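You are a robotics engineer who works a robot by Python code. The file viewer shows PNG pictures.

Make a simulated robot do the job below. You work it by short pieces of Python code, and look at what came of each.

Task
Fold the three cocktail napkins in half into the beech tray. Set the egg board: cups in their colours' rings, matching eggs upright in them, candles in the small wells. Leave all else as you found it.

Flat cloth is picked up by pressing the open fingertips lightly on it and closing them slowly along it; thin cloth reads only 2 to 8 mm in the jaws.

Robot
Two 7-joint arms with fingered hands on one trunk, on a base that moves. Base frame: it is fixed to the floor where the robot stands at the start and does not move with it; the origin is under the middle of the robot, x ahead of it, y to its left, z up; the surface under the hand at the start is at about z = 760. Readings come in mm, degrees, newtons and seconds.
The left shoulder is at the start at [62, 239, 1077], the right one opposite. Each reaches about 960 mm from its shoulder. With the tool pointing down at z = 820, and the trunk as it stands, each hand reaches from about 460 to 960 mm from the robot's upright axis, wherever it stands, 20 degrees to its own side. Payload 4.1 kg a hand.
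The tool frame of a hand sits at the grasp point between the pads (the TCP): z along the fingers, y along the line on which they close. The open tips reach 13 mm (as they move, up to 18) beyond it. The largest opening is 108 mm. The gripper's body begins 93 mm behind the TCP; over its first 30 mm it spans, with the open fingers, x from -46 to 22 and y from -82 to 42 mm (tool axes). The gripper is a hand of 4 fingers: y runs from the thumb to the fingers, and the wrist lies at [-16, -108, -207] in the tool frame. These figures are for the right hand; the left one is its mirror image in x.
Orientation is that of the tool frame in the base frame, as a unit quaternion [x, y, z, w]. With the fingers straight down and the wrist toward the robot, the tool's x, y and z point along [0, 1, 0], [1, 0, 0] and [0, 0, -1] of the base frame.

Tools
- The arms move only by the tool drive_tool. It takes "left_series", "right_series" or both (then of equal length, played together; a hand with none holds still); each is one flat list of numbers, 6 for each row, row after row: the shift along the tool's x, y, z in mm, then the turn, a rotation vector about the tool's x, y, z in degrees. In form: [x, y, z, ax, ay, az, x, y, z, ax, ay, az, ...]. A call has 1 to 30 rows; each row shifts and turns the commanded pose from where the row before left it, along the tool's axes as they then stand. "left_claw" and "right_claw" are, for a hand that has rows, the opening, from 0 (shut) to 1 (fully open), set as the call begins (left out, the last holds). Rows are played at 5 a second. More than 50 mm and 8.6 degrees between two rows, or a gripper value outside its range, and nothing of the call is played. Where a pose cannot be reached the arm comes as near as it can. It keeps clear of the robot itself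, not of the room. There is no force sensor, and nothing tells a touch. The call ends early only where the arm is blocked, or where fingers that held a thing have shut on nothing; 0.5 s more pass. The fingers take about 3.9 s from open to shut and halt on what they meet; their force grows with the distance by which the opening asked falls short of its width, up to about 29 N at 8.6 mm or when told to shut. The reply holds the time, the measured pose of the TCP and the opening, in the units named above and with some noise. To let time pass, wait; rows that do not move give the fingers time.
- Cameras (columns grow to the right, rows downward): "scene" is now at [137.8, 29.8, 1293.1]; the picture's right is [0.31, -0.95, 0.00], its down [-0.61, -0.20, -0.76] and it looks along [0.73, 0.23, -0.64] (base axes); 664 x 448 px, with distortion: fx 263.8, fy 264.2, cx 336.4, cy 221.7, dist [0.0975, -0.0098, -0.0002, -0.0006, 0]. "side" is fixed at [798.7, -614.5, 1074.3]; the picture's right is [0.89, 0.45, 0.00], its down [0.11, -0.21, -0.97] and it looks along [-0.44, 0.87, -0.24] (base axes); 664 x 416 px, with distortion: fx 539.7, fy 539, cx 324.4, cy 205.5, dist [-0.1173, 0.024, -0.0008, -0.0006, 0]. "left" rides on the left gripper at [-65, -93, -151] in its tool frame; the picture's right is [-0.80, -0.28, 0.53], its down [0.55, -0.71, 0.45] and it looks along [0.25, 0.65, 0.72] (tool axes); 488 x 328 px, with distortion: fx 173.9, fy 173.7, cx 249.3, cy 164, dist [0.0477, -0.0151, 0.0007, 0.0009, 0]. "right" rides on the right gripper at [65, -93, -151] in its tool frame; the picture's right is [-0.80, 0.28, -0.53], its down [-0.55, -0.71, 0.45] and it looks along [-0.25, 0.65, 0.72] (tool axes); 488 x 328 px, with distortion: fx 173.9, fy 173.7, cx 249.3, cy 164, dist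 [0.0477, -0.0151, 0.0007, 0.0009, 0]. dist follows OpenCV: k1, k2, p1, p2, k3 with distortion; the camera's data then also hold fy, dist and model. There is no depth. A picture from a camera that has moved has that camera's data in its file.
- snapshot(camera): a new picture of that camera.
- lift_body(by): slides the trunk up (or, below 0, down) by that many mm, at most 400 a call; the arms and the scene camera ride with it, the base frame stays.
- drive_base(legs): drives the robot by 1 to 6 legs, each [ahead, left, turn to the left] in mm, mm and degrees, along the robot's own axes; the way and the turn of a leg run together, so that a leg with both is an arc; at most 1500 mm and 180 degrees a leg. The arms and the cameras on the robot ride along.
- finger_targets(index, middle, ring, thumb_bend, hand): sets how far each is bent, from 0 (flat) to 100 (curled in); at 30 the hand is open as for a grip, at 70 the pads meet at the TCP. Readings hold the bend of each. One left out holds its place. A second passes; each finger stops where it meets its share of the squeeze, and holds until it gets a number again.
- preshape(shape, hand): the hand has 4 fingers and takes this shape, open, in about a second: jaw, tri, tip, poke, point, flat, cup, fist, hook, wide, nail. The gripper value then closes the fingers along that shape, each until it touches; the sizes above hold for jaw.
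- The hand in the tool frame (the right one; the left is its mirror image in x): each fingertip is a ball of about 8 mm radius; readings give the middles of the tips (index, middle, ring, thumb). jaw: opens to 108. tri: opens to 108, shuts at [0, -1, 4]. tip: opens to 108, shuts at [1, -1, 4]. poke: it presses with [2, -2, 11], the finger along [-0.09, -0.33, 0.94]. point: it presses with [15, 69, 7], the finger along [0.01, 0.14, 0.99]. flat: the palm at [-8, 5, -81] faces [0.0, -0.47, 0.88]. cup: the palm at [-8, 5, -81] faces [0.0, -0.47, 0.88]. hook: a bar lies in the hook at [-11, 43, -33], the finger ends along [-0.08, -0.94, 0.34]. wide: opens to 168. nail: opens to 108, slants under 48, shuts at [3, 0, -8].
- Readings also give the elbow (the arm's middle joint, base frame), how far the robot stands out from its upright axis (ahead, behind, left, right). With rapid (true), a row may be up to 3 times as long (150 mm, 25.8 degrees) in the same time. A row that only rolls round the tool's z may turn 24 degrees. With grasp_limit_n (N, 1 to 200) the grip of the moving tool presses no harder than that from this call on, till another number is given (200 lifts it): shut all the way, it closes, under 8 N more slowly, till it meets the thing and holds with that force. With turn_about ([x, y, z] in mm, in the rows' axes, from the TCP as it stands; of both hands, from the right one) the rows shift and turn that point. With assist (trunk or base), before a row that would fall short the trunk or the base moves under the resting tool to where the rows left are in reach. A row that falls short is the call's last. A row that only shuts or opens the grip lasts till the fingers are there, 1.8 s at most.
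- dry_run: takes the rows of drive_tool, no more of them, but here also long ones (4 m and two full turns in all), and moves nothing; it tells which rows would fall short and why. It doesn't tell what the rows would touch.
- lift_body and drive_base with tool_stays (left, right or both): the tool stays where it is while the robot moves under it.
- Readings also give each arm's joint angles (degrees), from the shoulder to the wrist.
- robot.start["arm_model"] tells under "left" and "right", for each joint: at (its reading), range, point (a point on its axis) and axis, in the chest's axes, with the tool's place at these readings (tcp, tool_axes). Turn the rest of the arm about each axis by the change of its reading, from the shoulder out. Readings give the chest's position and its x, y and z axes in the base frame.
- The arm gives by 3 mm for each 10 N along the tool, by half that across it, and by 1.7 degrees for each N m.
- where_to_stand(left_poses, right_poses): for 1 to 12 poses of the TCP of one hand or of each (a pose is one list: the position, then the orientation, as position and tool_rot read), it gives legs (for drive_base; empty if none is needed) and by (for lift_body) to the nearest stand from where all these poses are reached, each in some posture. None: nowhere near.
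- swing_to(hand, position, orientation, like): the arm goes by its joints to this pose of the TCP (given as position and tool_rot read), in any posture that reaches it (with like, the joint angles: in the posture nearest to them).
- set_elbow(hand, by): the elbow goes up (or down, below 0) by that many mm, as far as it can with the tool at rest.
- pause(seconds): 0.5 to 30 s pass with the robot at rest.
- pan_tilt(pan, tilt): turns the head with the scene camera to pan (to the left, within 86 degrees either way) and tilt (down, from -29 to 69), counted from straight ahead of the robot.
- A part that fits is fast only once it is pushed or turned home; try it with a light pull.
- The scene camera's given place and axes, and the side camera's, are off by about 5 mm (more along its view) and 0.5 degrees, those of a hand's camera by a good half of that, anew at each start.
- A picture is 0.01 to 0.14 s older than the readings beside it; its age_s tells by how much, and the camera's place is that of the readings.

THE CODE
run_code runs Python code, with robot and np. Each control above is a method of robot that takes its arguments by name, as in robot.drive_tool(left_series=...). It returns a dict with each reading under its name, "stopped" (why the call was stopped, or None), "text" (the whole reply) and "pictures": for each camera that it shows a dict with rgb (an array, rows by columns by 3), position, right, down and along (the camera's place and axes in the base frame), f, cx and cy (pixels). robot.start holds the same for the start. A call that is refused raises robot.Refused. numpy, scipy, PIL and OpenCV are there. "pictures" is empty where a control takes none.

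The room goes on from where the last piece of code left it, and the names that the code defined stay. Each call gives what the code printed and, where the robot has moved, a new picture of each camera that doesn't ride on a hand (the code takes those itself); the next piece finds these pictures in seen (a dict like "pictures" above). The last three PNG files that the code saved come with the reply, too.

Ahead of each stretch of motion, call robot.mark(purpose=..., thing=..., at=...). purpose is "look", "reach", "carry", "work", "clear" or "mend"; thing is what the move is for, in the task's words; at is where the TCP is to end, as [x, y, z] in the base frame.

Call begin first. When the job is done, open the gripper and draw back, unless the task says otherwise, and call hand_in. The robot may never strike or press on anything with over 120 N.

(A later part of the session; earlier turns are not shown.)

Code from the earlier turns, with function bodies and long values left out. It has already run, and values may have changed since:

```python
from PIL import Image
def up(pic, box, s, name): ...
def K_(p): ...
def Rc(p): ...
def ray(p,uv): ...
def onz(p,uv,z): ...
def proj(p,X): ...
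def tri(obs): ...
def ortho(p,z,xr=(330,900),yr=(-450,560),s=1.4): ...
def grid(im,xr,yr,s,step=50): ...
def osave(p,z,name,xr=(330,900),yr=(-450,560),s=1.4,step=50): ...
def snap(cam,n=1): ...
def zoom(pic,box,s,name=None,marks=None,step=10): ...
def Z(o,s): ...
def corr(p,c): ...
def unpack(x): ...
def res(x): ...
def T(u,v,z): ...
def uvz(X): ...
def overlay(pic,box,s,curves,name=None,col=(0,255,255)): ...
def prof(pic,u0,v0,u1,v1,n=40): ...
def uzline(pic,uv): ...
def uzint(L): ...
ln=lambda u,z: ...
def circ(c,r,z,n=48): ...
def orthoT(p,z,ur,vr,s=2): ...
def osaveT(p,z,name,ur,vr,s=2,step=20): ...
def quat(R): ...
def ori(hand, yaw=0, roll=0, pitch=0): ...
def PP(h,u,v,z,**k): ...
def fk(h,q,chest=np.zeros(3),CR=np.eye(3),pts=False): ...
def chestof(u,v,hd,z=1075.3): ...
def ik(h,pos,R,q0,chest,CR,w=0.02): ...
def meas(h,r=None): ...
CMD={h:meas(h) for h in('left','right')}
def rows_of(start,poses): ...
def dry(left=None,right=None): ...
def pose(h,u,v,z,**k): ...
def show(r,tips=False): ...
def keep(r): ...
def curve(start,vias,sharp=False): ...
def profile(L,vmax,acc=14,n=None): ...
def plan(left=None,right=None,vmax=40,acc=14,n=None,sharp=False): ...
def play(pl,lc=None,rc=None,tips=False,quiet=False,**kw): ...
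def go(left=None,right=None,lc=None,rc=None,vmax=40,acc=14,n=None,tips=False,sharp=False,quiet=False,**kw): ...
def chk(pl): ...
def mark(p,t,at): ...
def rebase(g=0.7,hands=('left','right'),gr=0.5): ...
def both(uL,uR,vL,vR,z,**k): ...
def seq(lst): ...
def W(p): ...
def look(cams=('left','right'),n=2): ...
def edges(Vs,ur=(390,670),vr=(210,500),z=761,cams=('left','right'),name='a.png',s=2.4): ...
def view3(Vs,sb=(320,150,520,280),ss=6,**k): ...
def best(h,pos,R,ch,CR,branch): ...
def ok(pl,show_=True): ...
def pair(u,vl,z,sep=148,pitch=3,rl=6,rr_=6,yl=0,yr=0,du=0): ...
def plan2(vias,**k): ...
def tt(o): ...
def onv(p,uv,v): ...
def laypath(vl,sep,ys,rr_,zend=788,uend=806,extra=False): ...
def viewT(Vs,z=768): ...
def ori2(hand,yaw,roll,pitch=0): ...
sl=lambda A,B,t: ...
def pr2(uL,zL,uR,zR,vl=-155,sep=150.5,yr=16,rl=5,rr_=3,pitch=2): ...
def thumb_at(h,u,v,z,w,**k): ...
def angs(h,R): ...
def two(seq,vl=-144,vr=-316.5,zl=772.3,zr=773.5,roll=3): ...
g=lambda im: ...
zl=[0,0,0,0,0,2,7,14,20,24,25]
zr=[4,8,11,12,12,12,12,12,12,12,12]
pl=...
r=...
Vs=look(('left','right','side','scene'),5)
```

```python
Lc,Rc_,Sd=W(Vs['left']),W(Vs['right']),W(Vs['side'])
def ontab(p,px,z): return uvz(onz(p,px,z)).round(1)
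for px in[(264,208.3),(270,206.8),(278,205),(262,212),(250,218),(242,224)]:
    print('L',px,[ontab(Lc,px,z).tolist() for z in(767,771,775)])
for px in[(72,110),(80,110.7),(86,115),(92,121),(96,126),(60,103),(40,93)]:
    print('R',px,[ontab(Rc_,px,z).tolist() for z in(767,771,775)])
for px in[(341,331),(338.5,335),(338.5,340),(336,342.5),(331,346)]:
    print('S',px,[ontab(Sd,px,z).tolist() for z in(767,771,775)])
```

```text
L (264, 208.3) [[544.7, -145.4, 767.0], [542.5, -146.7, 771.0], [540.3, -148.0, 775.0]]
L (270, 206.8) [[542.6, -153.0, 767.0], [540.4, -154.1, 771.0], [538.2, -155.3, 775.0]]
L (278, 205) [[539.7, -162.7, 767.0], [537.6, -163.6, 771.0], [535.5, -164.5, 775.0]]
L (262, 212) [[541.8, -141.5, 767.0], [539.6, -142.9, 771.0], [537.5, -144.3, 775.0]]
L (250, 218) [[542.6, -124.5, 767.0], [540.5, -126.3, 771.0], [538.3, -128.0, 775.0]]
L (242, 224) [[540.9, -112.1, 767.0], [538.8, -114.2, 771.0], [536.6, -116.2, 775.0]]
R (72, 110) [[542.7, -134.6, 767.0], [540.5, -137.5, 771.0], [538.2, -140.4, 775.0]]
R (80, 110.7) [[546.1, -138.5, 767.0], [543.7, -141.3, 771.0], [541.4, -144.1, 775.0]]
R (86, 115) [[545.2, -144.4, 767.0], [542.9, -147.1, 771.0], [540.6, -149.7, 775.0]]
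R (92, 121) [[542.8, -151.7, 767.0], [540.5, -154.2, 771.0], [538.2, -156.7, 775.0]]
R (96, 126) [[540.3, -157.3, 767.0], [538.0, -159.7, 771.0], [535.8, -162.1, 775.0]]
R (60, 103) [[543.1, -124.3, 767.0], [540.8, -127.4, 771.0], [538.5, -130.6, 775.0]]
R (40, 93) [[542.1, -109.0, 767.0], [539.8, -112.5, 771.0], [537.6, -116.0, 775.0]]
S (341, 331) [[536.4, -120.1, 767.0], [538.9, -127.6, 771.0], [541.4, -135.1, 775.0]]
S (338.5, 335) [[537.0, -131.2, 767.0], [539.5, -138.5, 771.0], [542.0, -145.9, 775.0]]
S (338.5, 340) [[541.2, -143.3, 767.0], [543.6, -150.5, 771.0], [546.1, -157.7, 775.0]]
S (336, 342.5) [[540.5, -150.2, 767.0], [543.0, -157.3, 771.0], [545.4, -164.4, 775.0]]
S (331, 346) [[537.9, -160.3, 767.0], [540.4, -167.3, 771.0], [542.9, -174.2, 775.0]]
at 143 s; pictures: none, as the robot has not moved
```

```python
fl=[0,0,0.03,0.12,0.3,0.55,0.78,0.92,0.98,1]; fr_=[0,0,0.02,0.1,0.25,0.45,0.68,0.87,0.97,1]
pl={'left':[pose('left',543.5-3*min(1,f*1.5),-146.3+1.3*f,796.7-(796.7-772.3)*f,roll=3,pitch=2.5-1.3*min(1,f*1.5)) for f in fl],
    'right':[pose('right',542-6*min(1,f*1.7),-315.6+1.1*f,784.7-(784.7-773.1)*f,roll=3,pitch=1-0.3*f) for f in fr_]}
if ok(pl):
    mark('mend','purple napkin: set the fingertips astride the ridge',pl['right'][-1][0])
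    r=play(pl,lc=0.31,rc=0.48,tips=True)
    Vs=look(('left','right','scene','side'),2); view3(Vs,sb=(280,290,400,380),ss=10,ur=(390,680),vr=(-370,-50))
```

```text
left uvz [ 540.53 -144.79  772.8 ] err [0.03 0.21 0.5 ] rot [ 0.26 -0.03  0.13] w 32.0 bend [57.0, 58.0, 58.0, 58.0] elbow [381. 216. 939.] q [ 47.  24. -78. 114.  12. -94.  94.]
   tips [[-9.6, 23.6, 5.8], [9.3, 25.1, 4.5], [28.3, 25.0, -0.3], [2.0, -24.6, 3.7]] 
   -> [[564.3, -154.6, 768.0], [565.7, -135.6, 768.4], [565.4, -116.4, 772.3], [516.0, -143.1, 768.5]]
right uvz [ 536.24 -314.68  773.4 ] err [ 0.24 -0.18  0.3 ] rot [ 0.11 -0.35 -0.31] w 52.0 bend [51.0, 51.0, 51.0, 50.0] elbow [ 274. -640. 1006.] q [  32.   57.  -46.  121. -150.   73. -116.]
   tips [[8.9, 34.1, 4.1], [-10.0, 32.7, 3.7], [-27.6, 34.8, 0.3], [-2.7, -34.0, 2.7]] 
   -> [[570.5, -305.8, 770.4], [569.0, -324.7, 769.8], [570.9, -342.4, 772.2], [502.3, -317.0, 769.9]]
t 145.6 base [16.7, -113.7, 6.0] chest [23.6, -109.0, 1171.8]
at 146 s; pictures: scene, side, a.png, b.png, c.png
```

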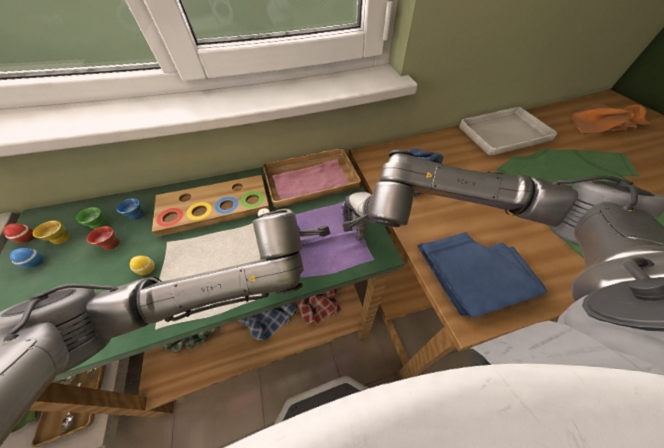

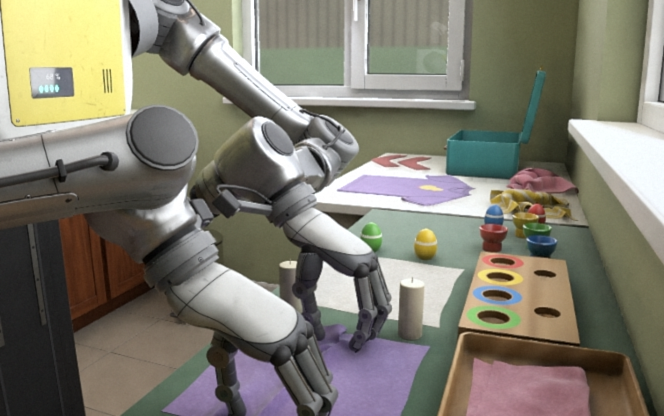

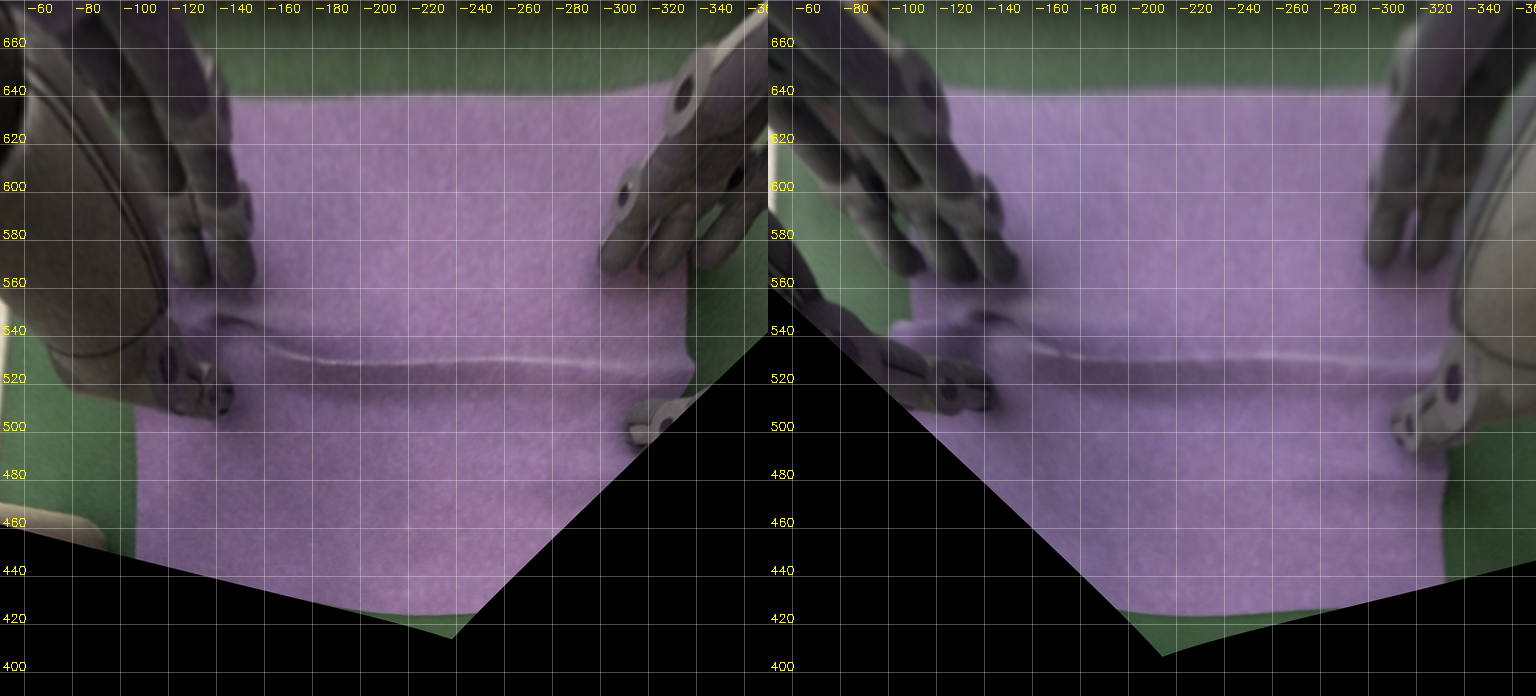

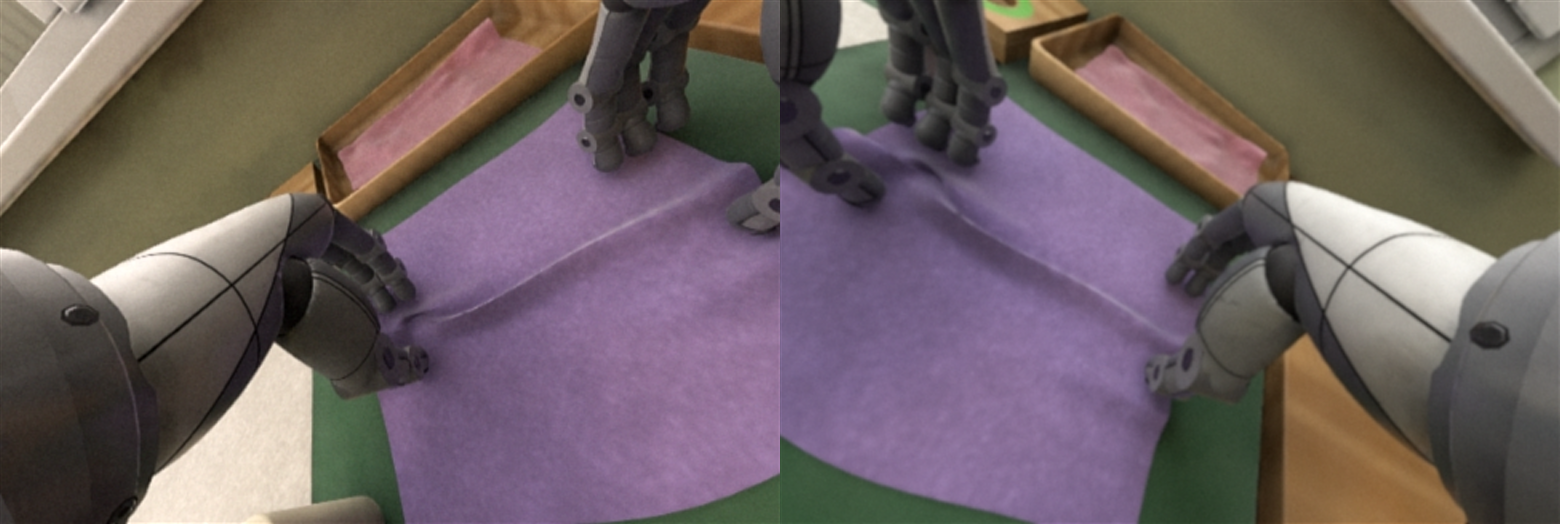

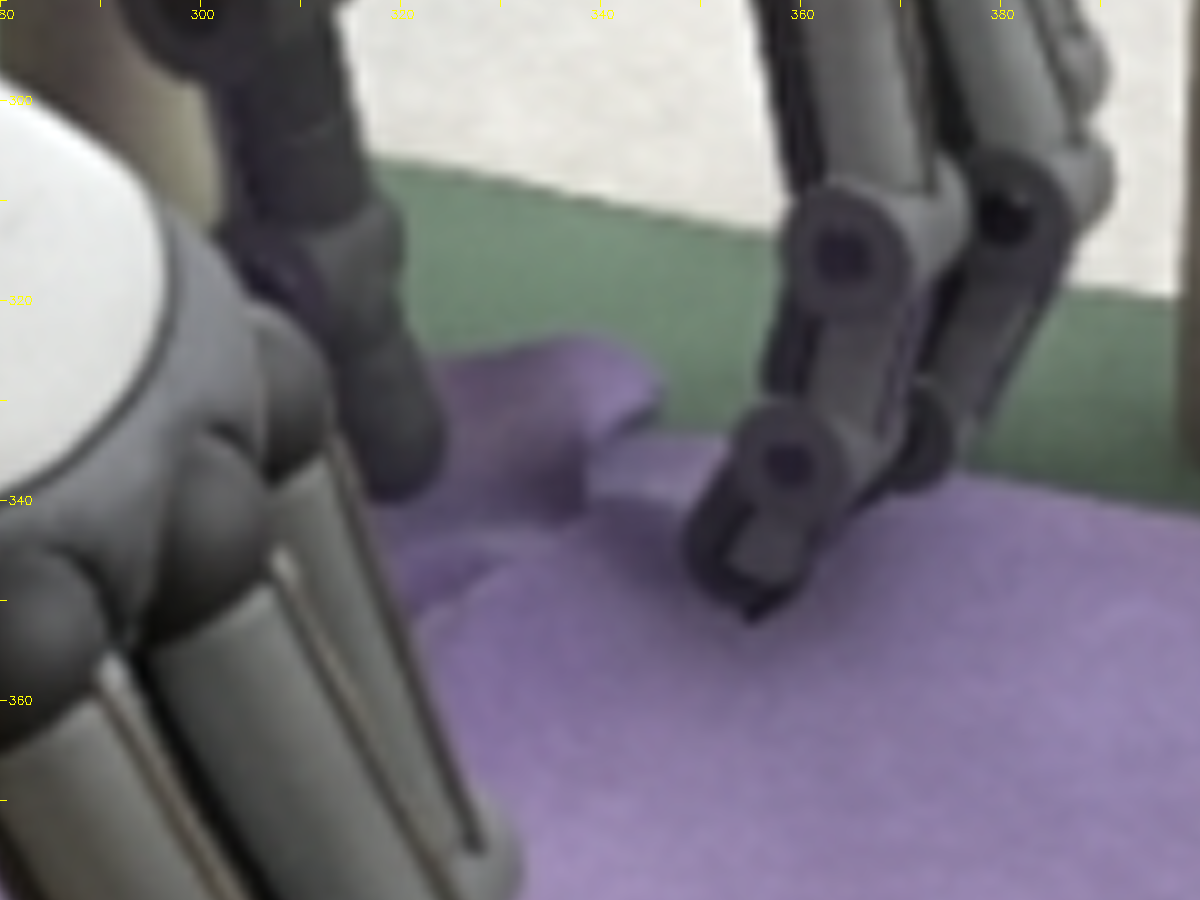

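```python
n=16
fr=[min(1,(i+1)/13) for i in range(n)]
pl={'left':[pose('left',540.5,-145,772.0-0.7*min(1,1.4*f),roll=3,pitch=1.3+1.2*min(1,1.4*f)) for f in fr],
    'right':[pose('right',536,-314.5,772.7-0.7*f,roll=3,pitch=0.7+1.5*f) for f in fr]}
if ok(pl):
    mark('work','purple napkin: pinch its midline',pl['right'][-1][0])
    r=play(pl,lc=0.0,rc=0.0,tips=True,grasp_limit_n=5)
    Vs=look(('left','right','scene','side'),2); view3(Vs,sb=(280,290,400,380),ss=10,ur=(390,680),vr=(-370,-50))
```

```text
left uvz [ 539.92 -144.83  773.8 ] err [-0.58  0.17  2.5 ] rot [-0.28  0.31 -0.16] w 0.0 bend [70.0, 71.0, 72.0, 70.0] elbow [379. 219. 938.] q [ 47.  24. -78. 114.  10. -93.  94.]
   tips [[-9.7, 1.8, 3.8], [9.1, 3.7, 4.6], [28.4, 0.4, 1.1], [0.3, -10.3, 5.9]] 
   -> [[541.8, -154.7, 770.6], [543.8, -136.0, 768.8], [540.4, -116.5, 771.1], [529.9, -144.9, 767.5]]
right uvz [ 535.33 -314.78  773.3 ] err [-0.67 -0.28  1.3 ] rot [-0.19  0.1   0.14] w 0.8 bend [71.0, 72.0, 72.0, 64.0] elbow [ 271. -641. 1005.] q [  32.   57.  -46.  121. -151.   72. -115.]
   tips [[8.6, 0.0, 2.8], [-8.8, -0.8, 3.6], [-27.4, 0.0, 0.3], [0.4, -14.9, 2.4]] 
   -> [[535.4, -306.1, 770.9], [534.7, -323.4, 769.2], [535.4, -342.1, 771.7], [520.5, -314.3, 770.4]]
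t 149.3 base [16.7, -113.7, 6.0] chest [22.5, -109.1, 1171.8]
at 149 s; pictures: scene, side, a.png, b.png, c.png
```

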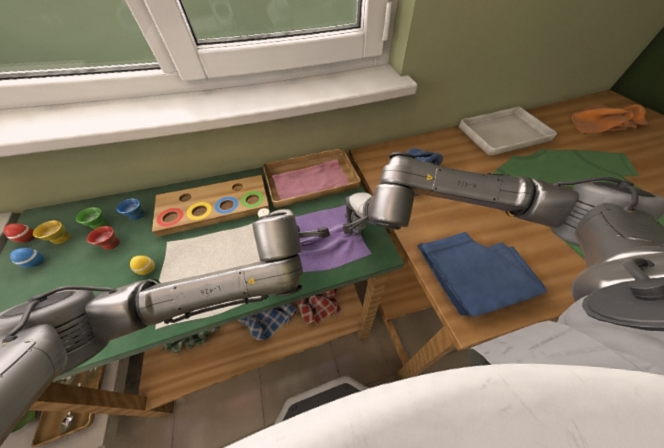

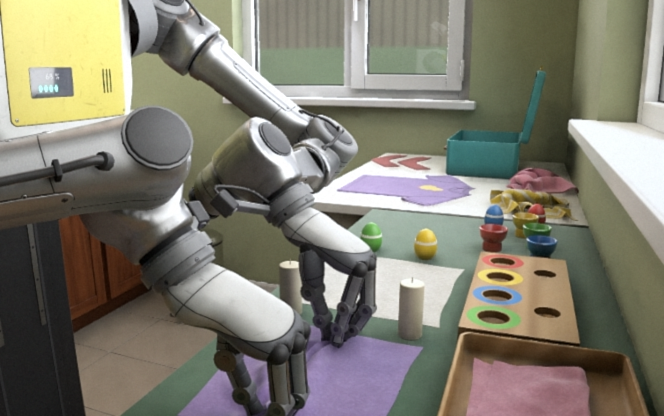

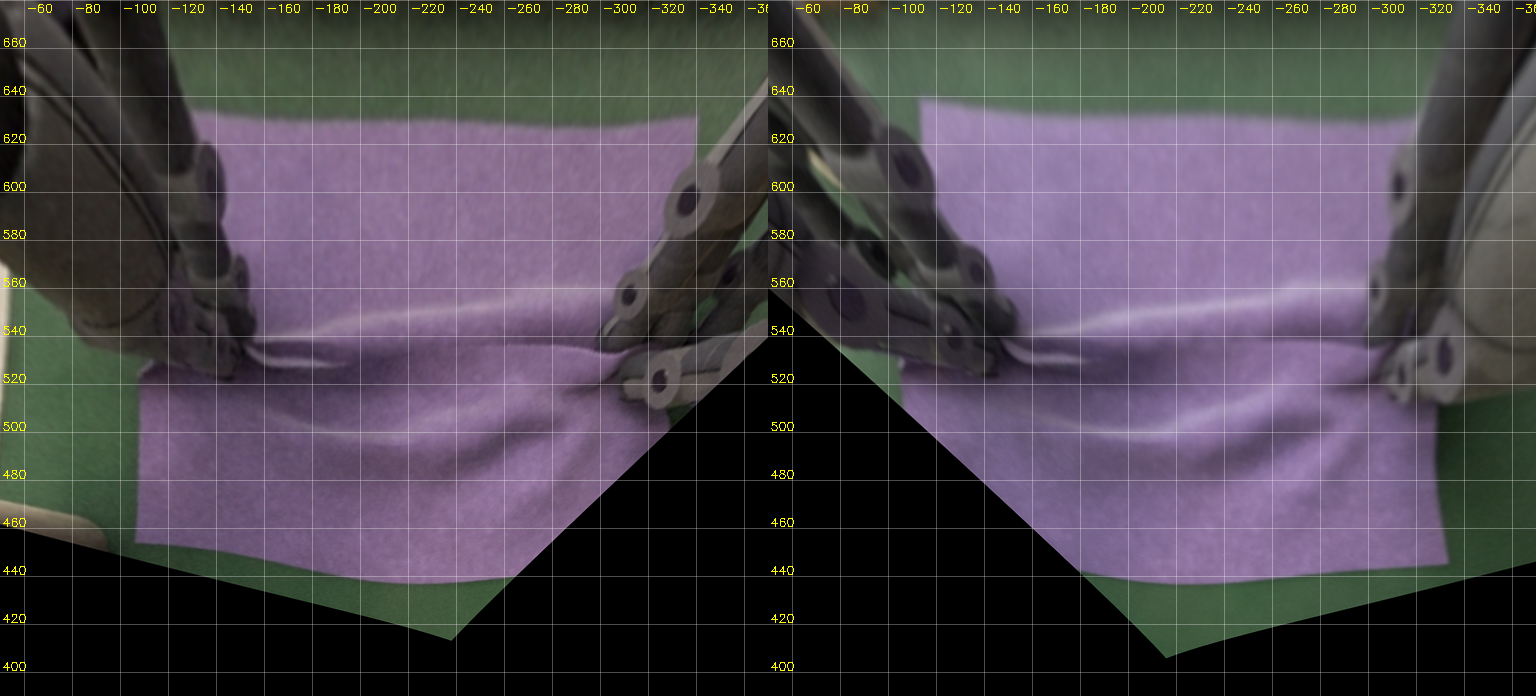

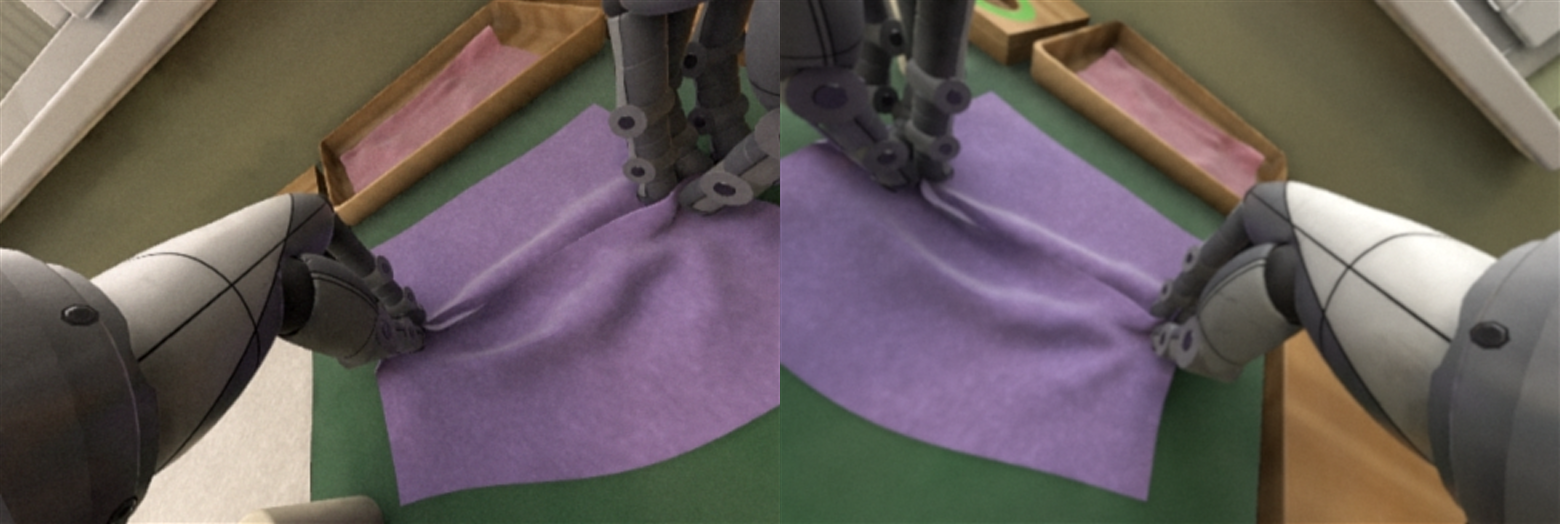

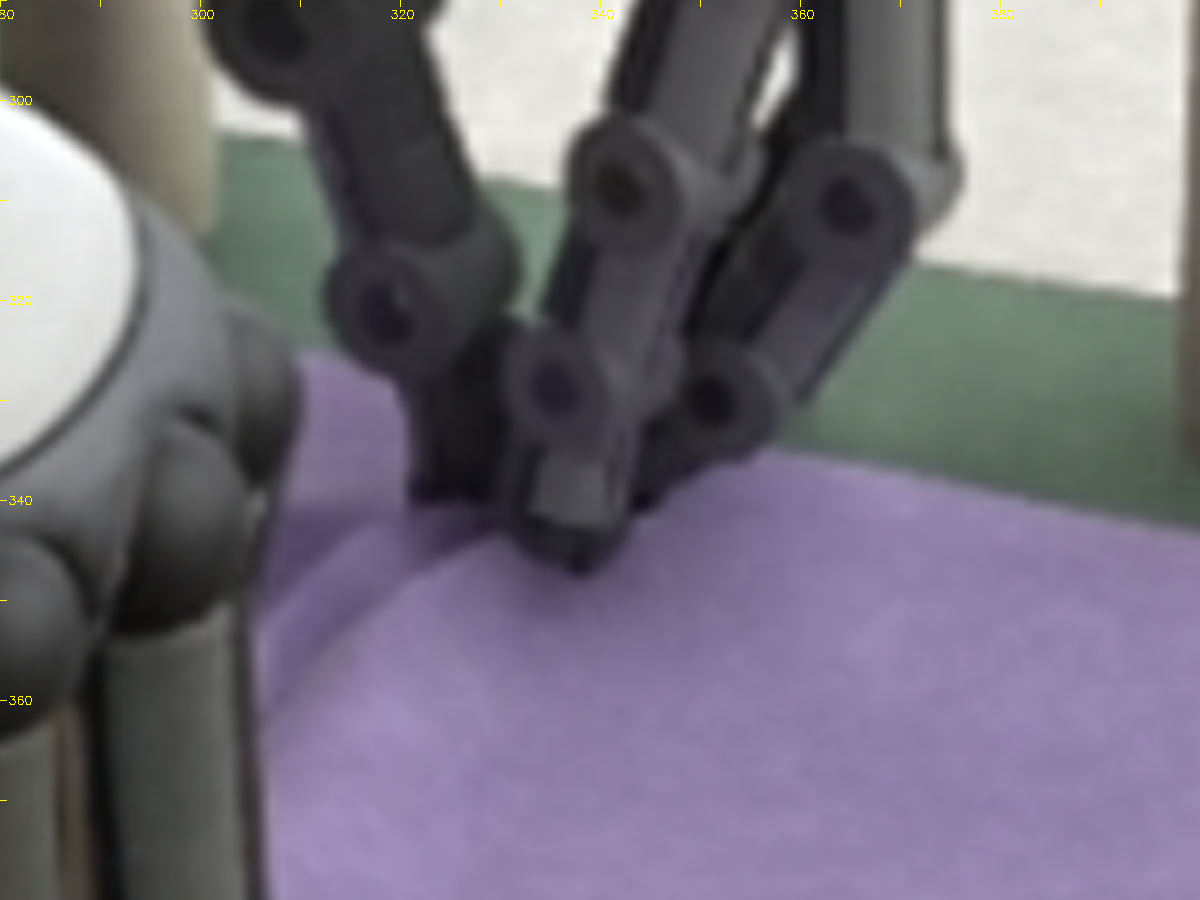

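```python
zz=[0,0.3,1,2.5,5,9,14,20,26,31,34,35]
pl={'left':[pose('left',540.5-3*z/35,-145-3.5*z/35,771.5+z,roll=3,pitch=2.5) for z in zz],
    'right':[pose('right',536-1*z/35,-314.5-1.0*z/35,772.0+z,roll=3,pitch=2.2) for z in zz]}
if ok(pl):
    mark('carry','purple napkin',pl['right'][-1][0])
    r=play(pl,lc=0.0,rc=0.0,tips=True,grasp_limit_n=10)
    Vs=look(('left','right','scene','side'),2); view3(Vs,sb=(220,270,440,416),ss=6,ur=(390,680),vr=(-370,-50))
```

```text
left uvz [ 537.69 -148.82  806.4 ] err [ 0.19 -0.32 -0.1 ] rot [-0.2   0.23  0.01] w 0.0 bend [70.0, 71.0, 72.0, 70.0] elbow [390. 212. 949.] q [ 49.  24. -76. 118.  13. -98.  94.]
   tips [[-9.7, 1.0, 3.4], [8.6, 2.3, 5.3], [28.4, 0.4, 1.1], [-0.4, -8.8, 5.0]] 
   -> [[538.8, -158.7, 803.6], [540.2, -140.5, 800.7], [538.1, -120.5, 803.7], [529.1, -149.5, 801.1]]
right uvz [ 535.17 -315.37  806.7 ] err [ 0.17  0.13 -0.3 ] rot [-0.11  0.01  0.14] w 0.0 bend [71.0, 72.0, 72.0, 65.0] elbow [ 279. -646. 1023.] q [  34.   59.  -44.  124. -147.   76. -115.]
   tips [[8.5, -0.1, 3.2], [-9.6, -0.4, 4.8], [-27.4, 0.0, 0.3], [0.2, -14.7, 3.5]] 
   -> [[535.2, -306.7, 803.9], [535.0, -324.7, 801.4], [535.2, -342.7, 805.0], [520.6, -315.0, 802.7]]
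t 152.2 base [16.7, -113.7, 6.0] chest [24.0, -109.2, 1171.0]
at 152 s; pictures: scene, side, a.png, b.png, c.png
```

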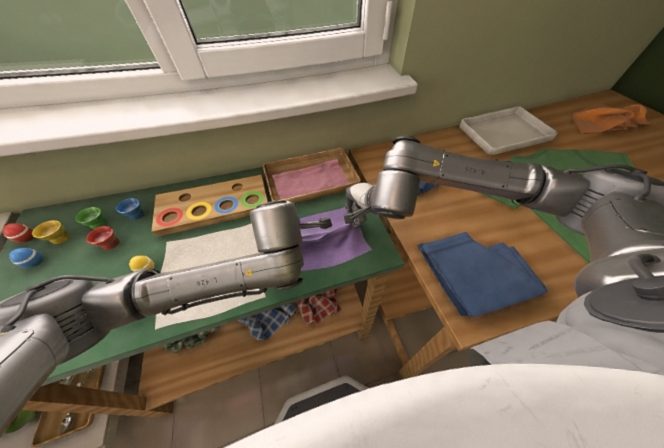

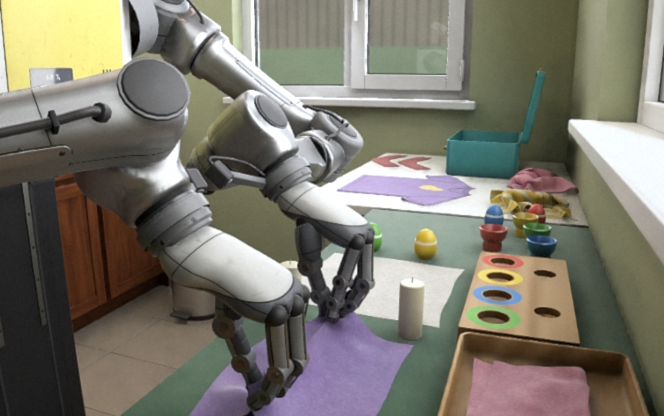

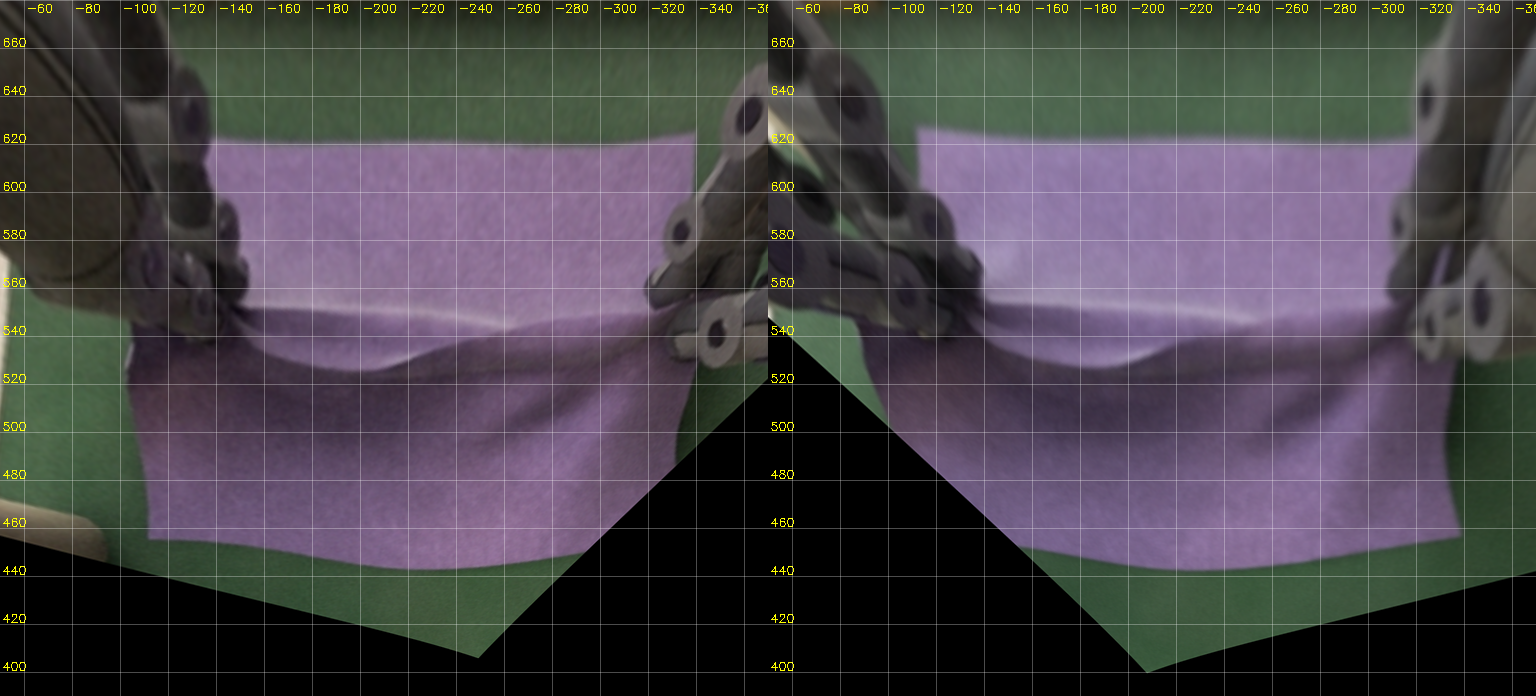

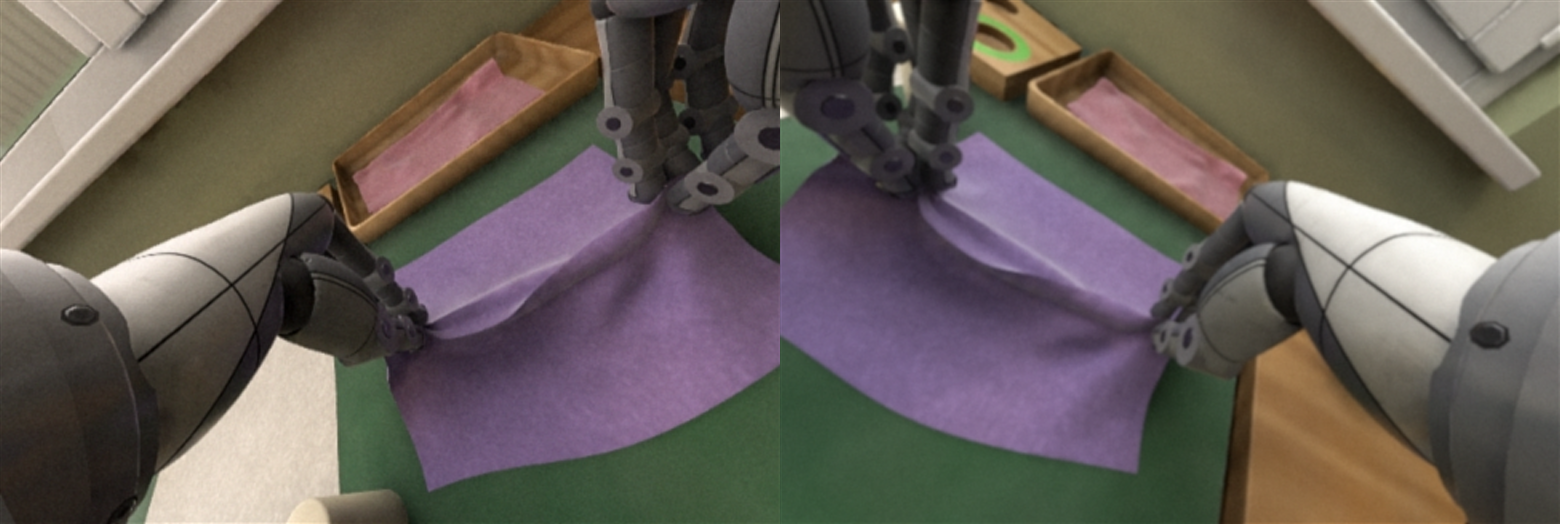

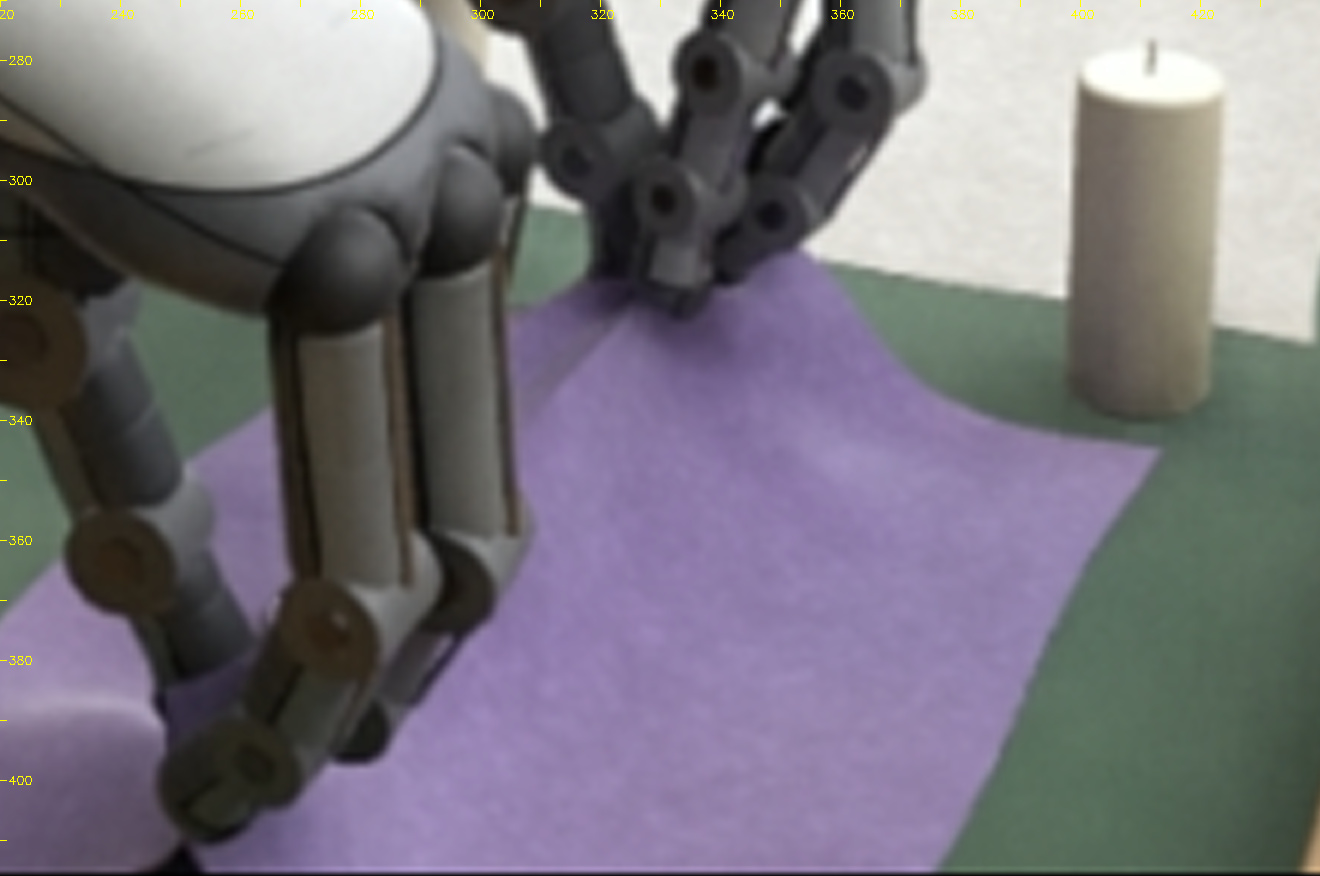

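```python
def pp(u,vl,z,sep=166.5,du=3,pitch=2.3,rl=3,rr_=3,yl=0,yr=0,dz=0):
    return pose('left',u,vl,z,roll=rl,pitch=pitch,yaw=yl),pose('right',u+du,vl-sep,z+dz,roll=rr_,pitch=pitch,yaw=yr)
vias=[pp(539,-153,845,du=-1),pp(548,-163,890,du=1),pp(590,-171,922),pp(660,-173,930),pp(712,-173,926)]
pl=plan2(vias,vmax=20,acc=5); print(len(pl['left']))
if ok(pl):
    mark('carry','purple napkin',vias[-1][1][0])
    r=play(pl,tips=True)
    Vs=look(('left','right','scene','side'),3)
    Image.fromarray(np.hstack([zoom(Vs[c],(0,0,488,328),1.6,step=0) for c in('left','right')])).save('b.png');zoom(Vs['side'],(380,180,664,416),4,'c.png');zoom(Vs['scene'],(255,110,385,220),10,'a.png')
```

```text
17
left uvz [ 712.32 -173.01  925.9 ] err [ 0.32 -0.01 -0.1 ] rot [-0.2   0.03  0.02] w 0.0 bend [70.0, 71.0, 72.0, 70.0] elbow [ 456.  158. 1049.] q [ 66.  20. -62.  94.  31. -88.  78.]
   tips [[-9.7, 1.0, 3.4], [8.6, 2.3, 5.3], [28.4, 0.4, 1.1], [-0.4, -8.8, 5.0]] 
   -> [[713.5, -182.9, 923.1], [714.8, -164.7, 920.2], [712.8, -144.7, 923.2], [703.7, -173.7, 920.6]]
right uvz [ 714.55 -339.25  925.3 ] err [-0.45  0.25 -0.7 ] rot [-0.29 -0.04  0.22] w 0.0 bend [71.0, 72.0, 72.0, 65.0] elbow [ 365. -603. 1085.] q [  54.   55.  -40.   94. -130.   72. -137.]
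   tips [[8.5, -0.1, 3.2], [-9.6, -0.4, 4.8], [-27.4, 0.0, 0.3], [0.2, -14.7, 3.5]] 
   -> [[714.6, -330.6, 922.5], [714.4, -348.6, 920.0], [714.7, -366.6, 923.7], [700.0, -338.9, 921.2]]
t 156.1 base [16.7, -113.7, 6.0] chest [25.4, -109.2, 1171.9]
at 157 s; pictures: scene, side, b.png, c.png, a.png
```

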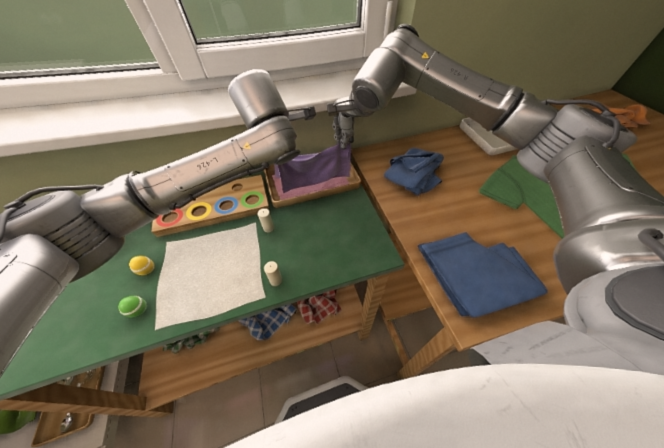

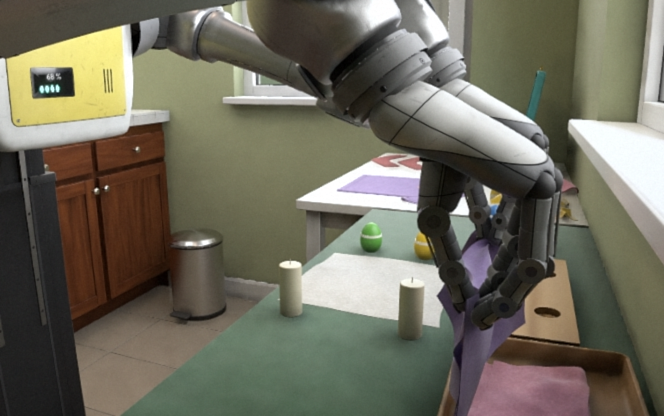

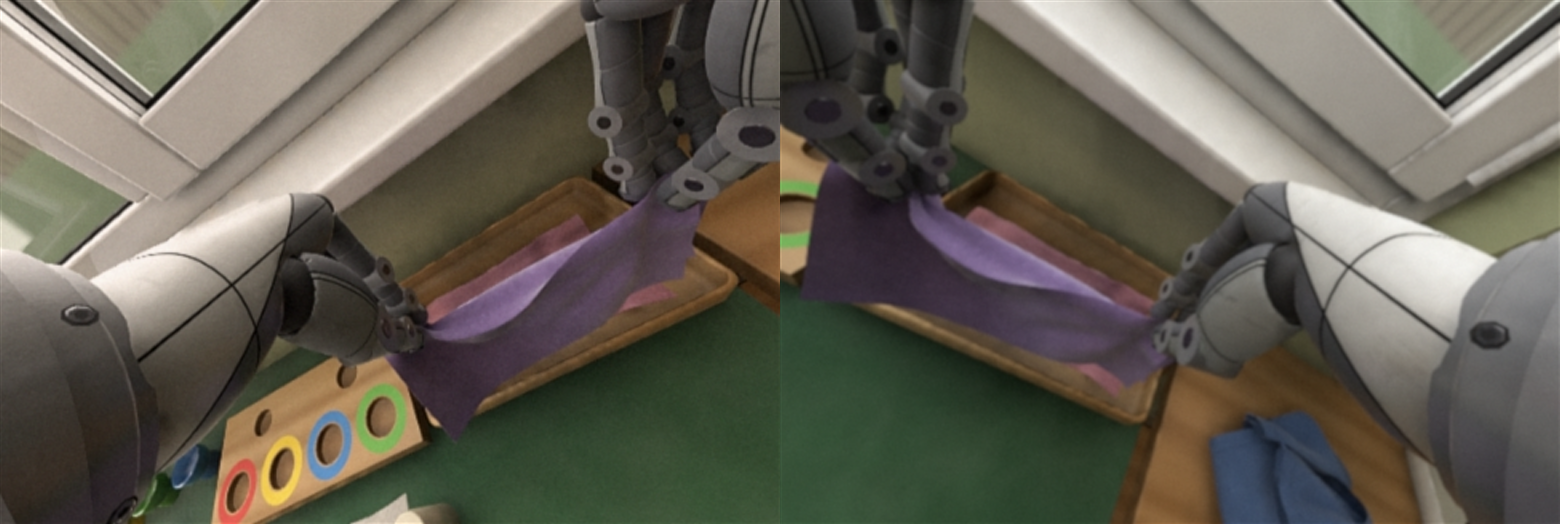

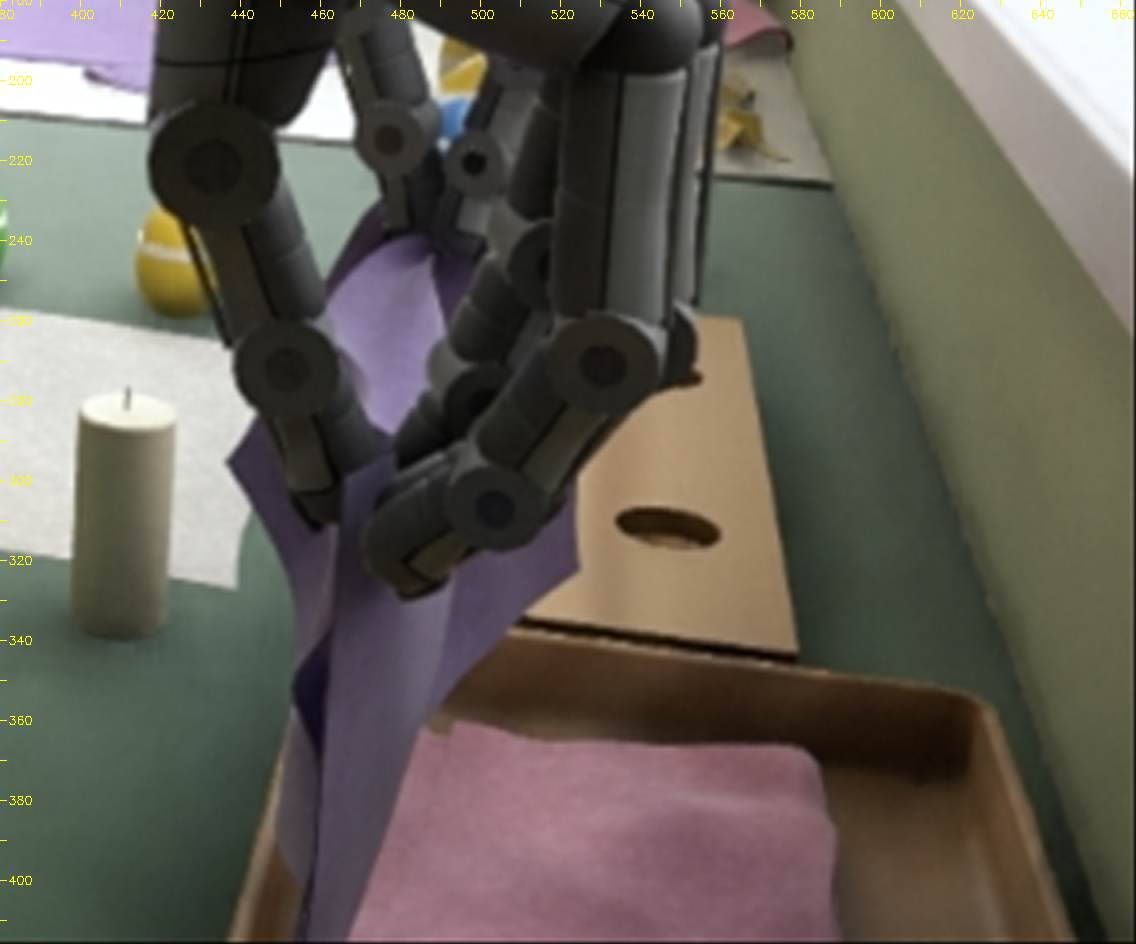

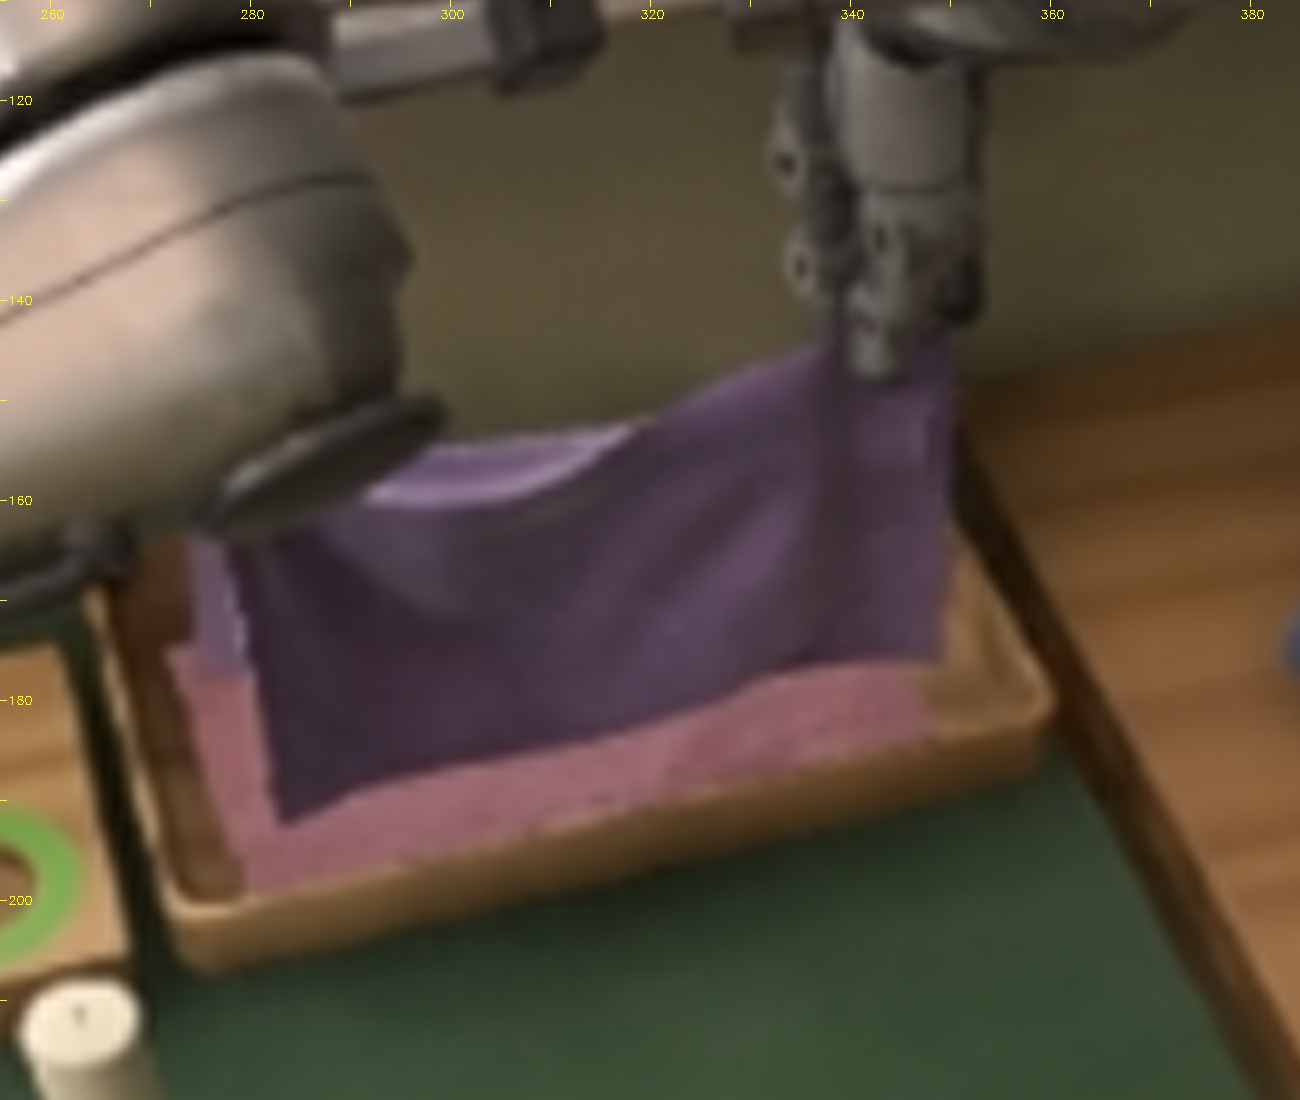

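```python
C={c:W(Vs[c]) for c in Vs}
def t3(**k):
    X_,e=tri([(C[c],p) for c,p in k.items()]); return uvz(X_).round(1),[x.tolist() for x in e]
print('NL',t3(left=(285,276.5),right=(12.5,186),side=(437,295),scene=(283,192.5)))
print('FL',t3(side=(524,322.5),scene=(275,178)))
print('NR',t3(left=(427,174),right=(217,242.5),scene=(349,176.5)))
Image.fromarray(g(np.hstack([zoom(Vs['left'],(230,90,470,290),3.4),zoom(Vs['right'],(5,85,265,285),3.4)]))).save('b.png')
Image.fromarray(g(zoom(Vs['side'],(420,220,560,416),5.5))).save('c.png')
```

```text
NL (array([ 654. , -150. ,  844.6]), [[-1.5, -1.5], [-0.2, 0.1], [-0.5, -0.5], [0.5, 0.5]])
FL (array([ 746.4, -138.3,  820.3]), [[-0.4, 0.4], [-0.1, -0.2]])
NR (array([ 698.1, -357.1,  806.8]), [[-0.4, -0.7], [-1.2, -0.0], [0.5, -0.1]])
at 157 s; pictures: b.png, c.png
```

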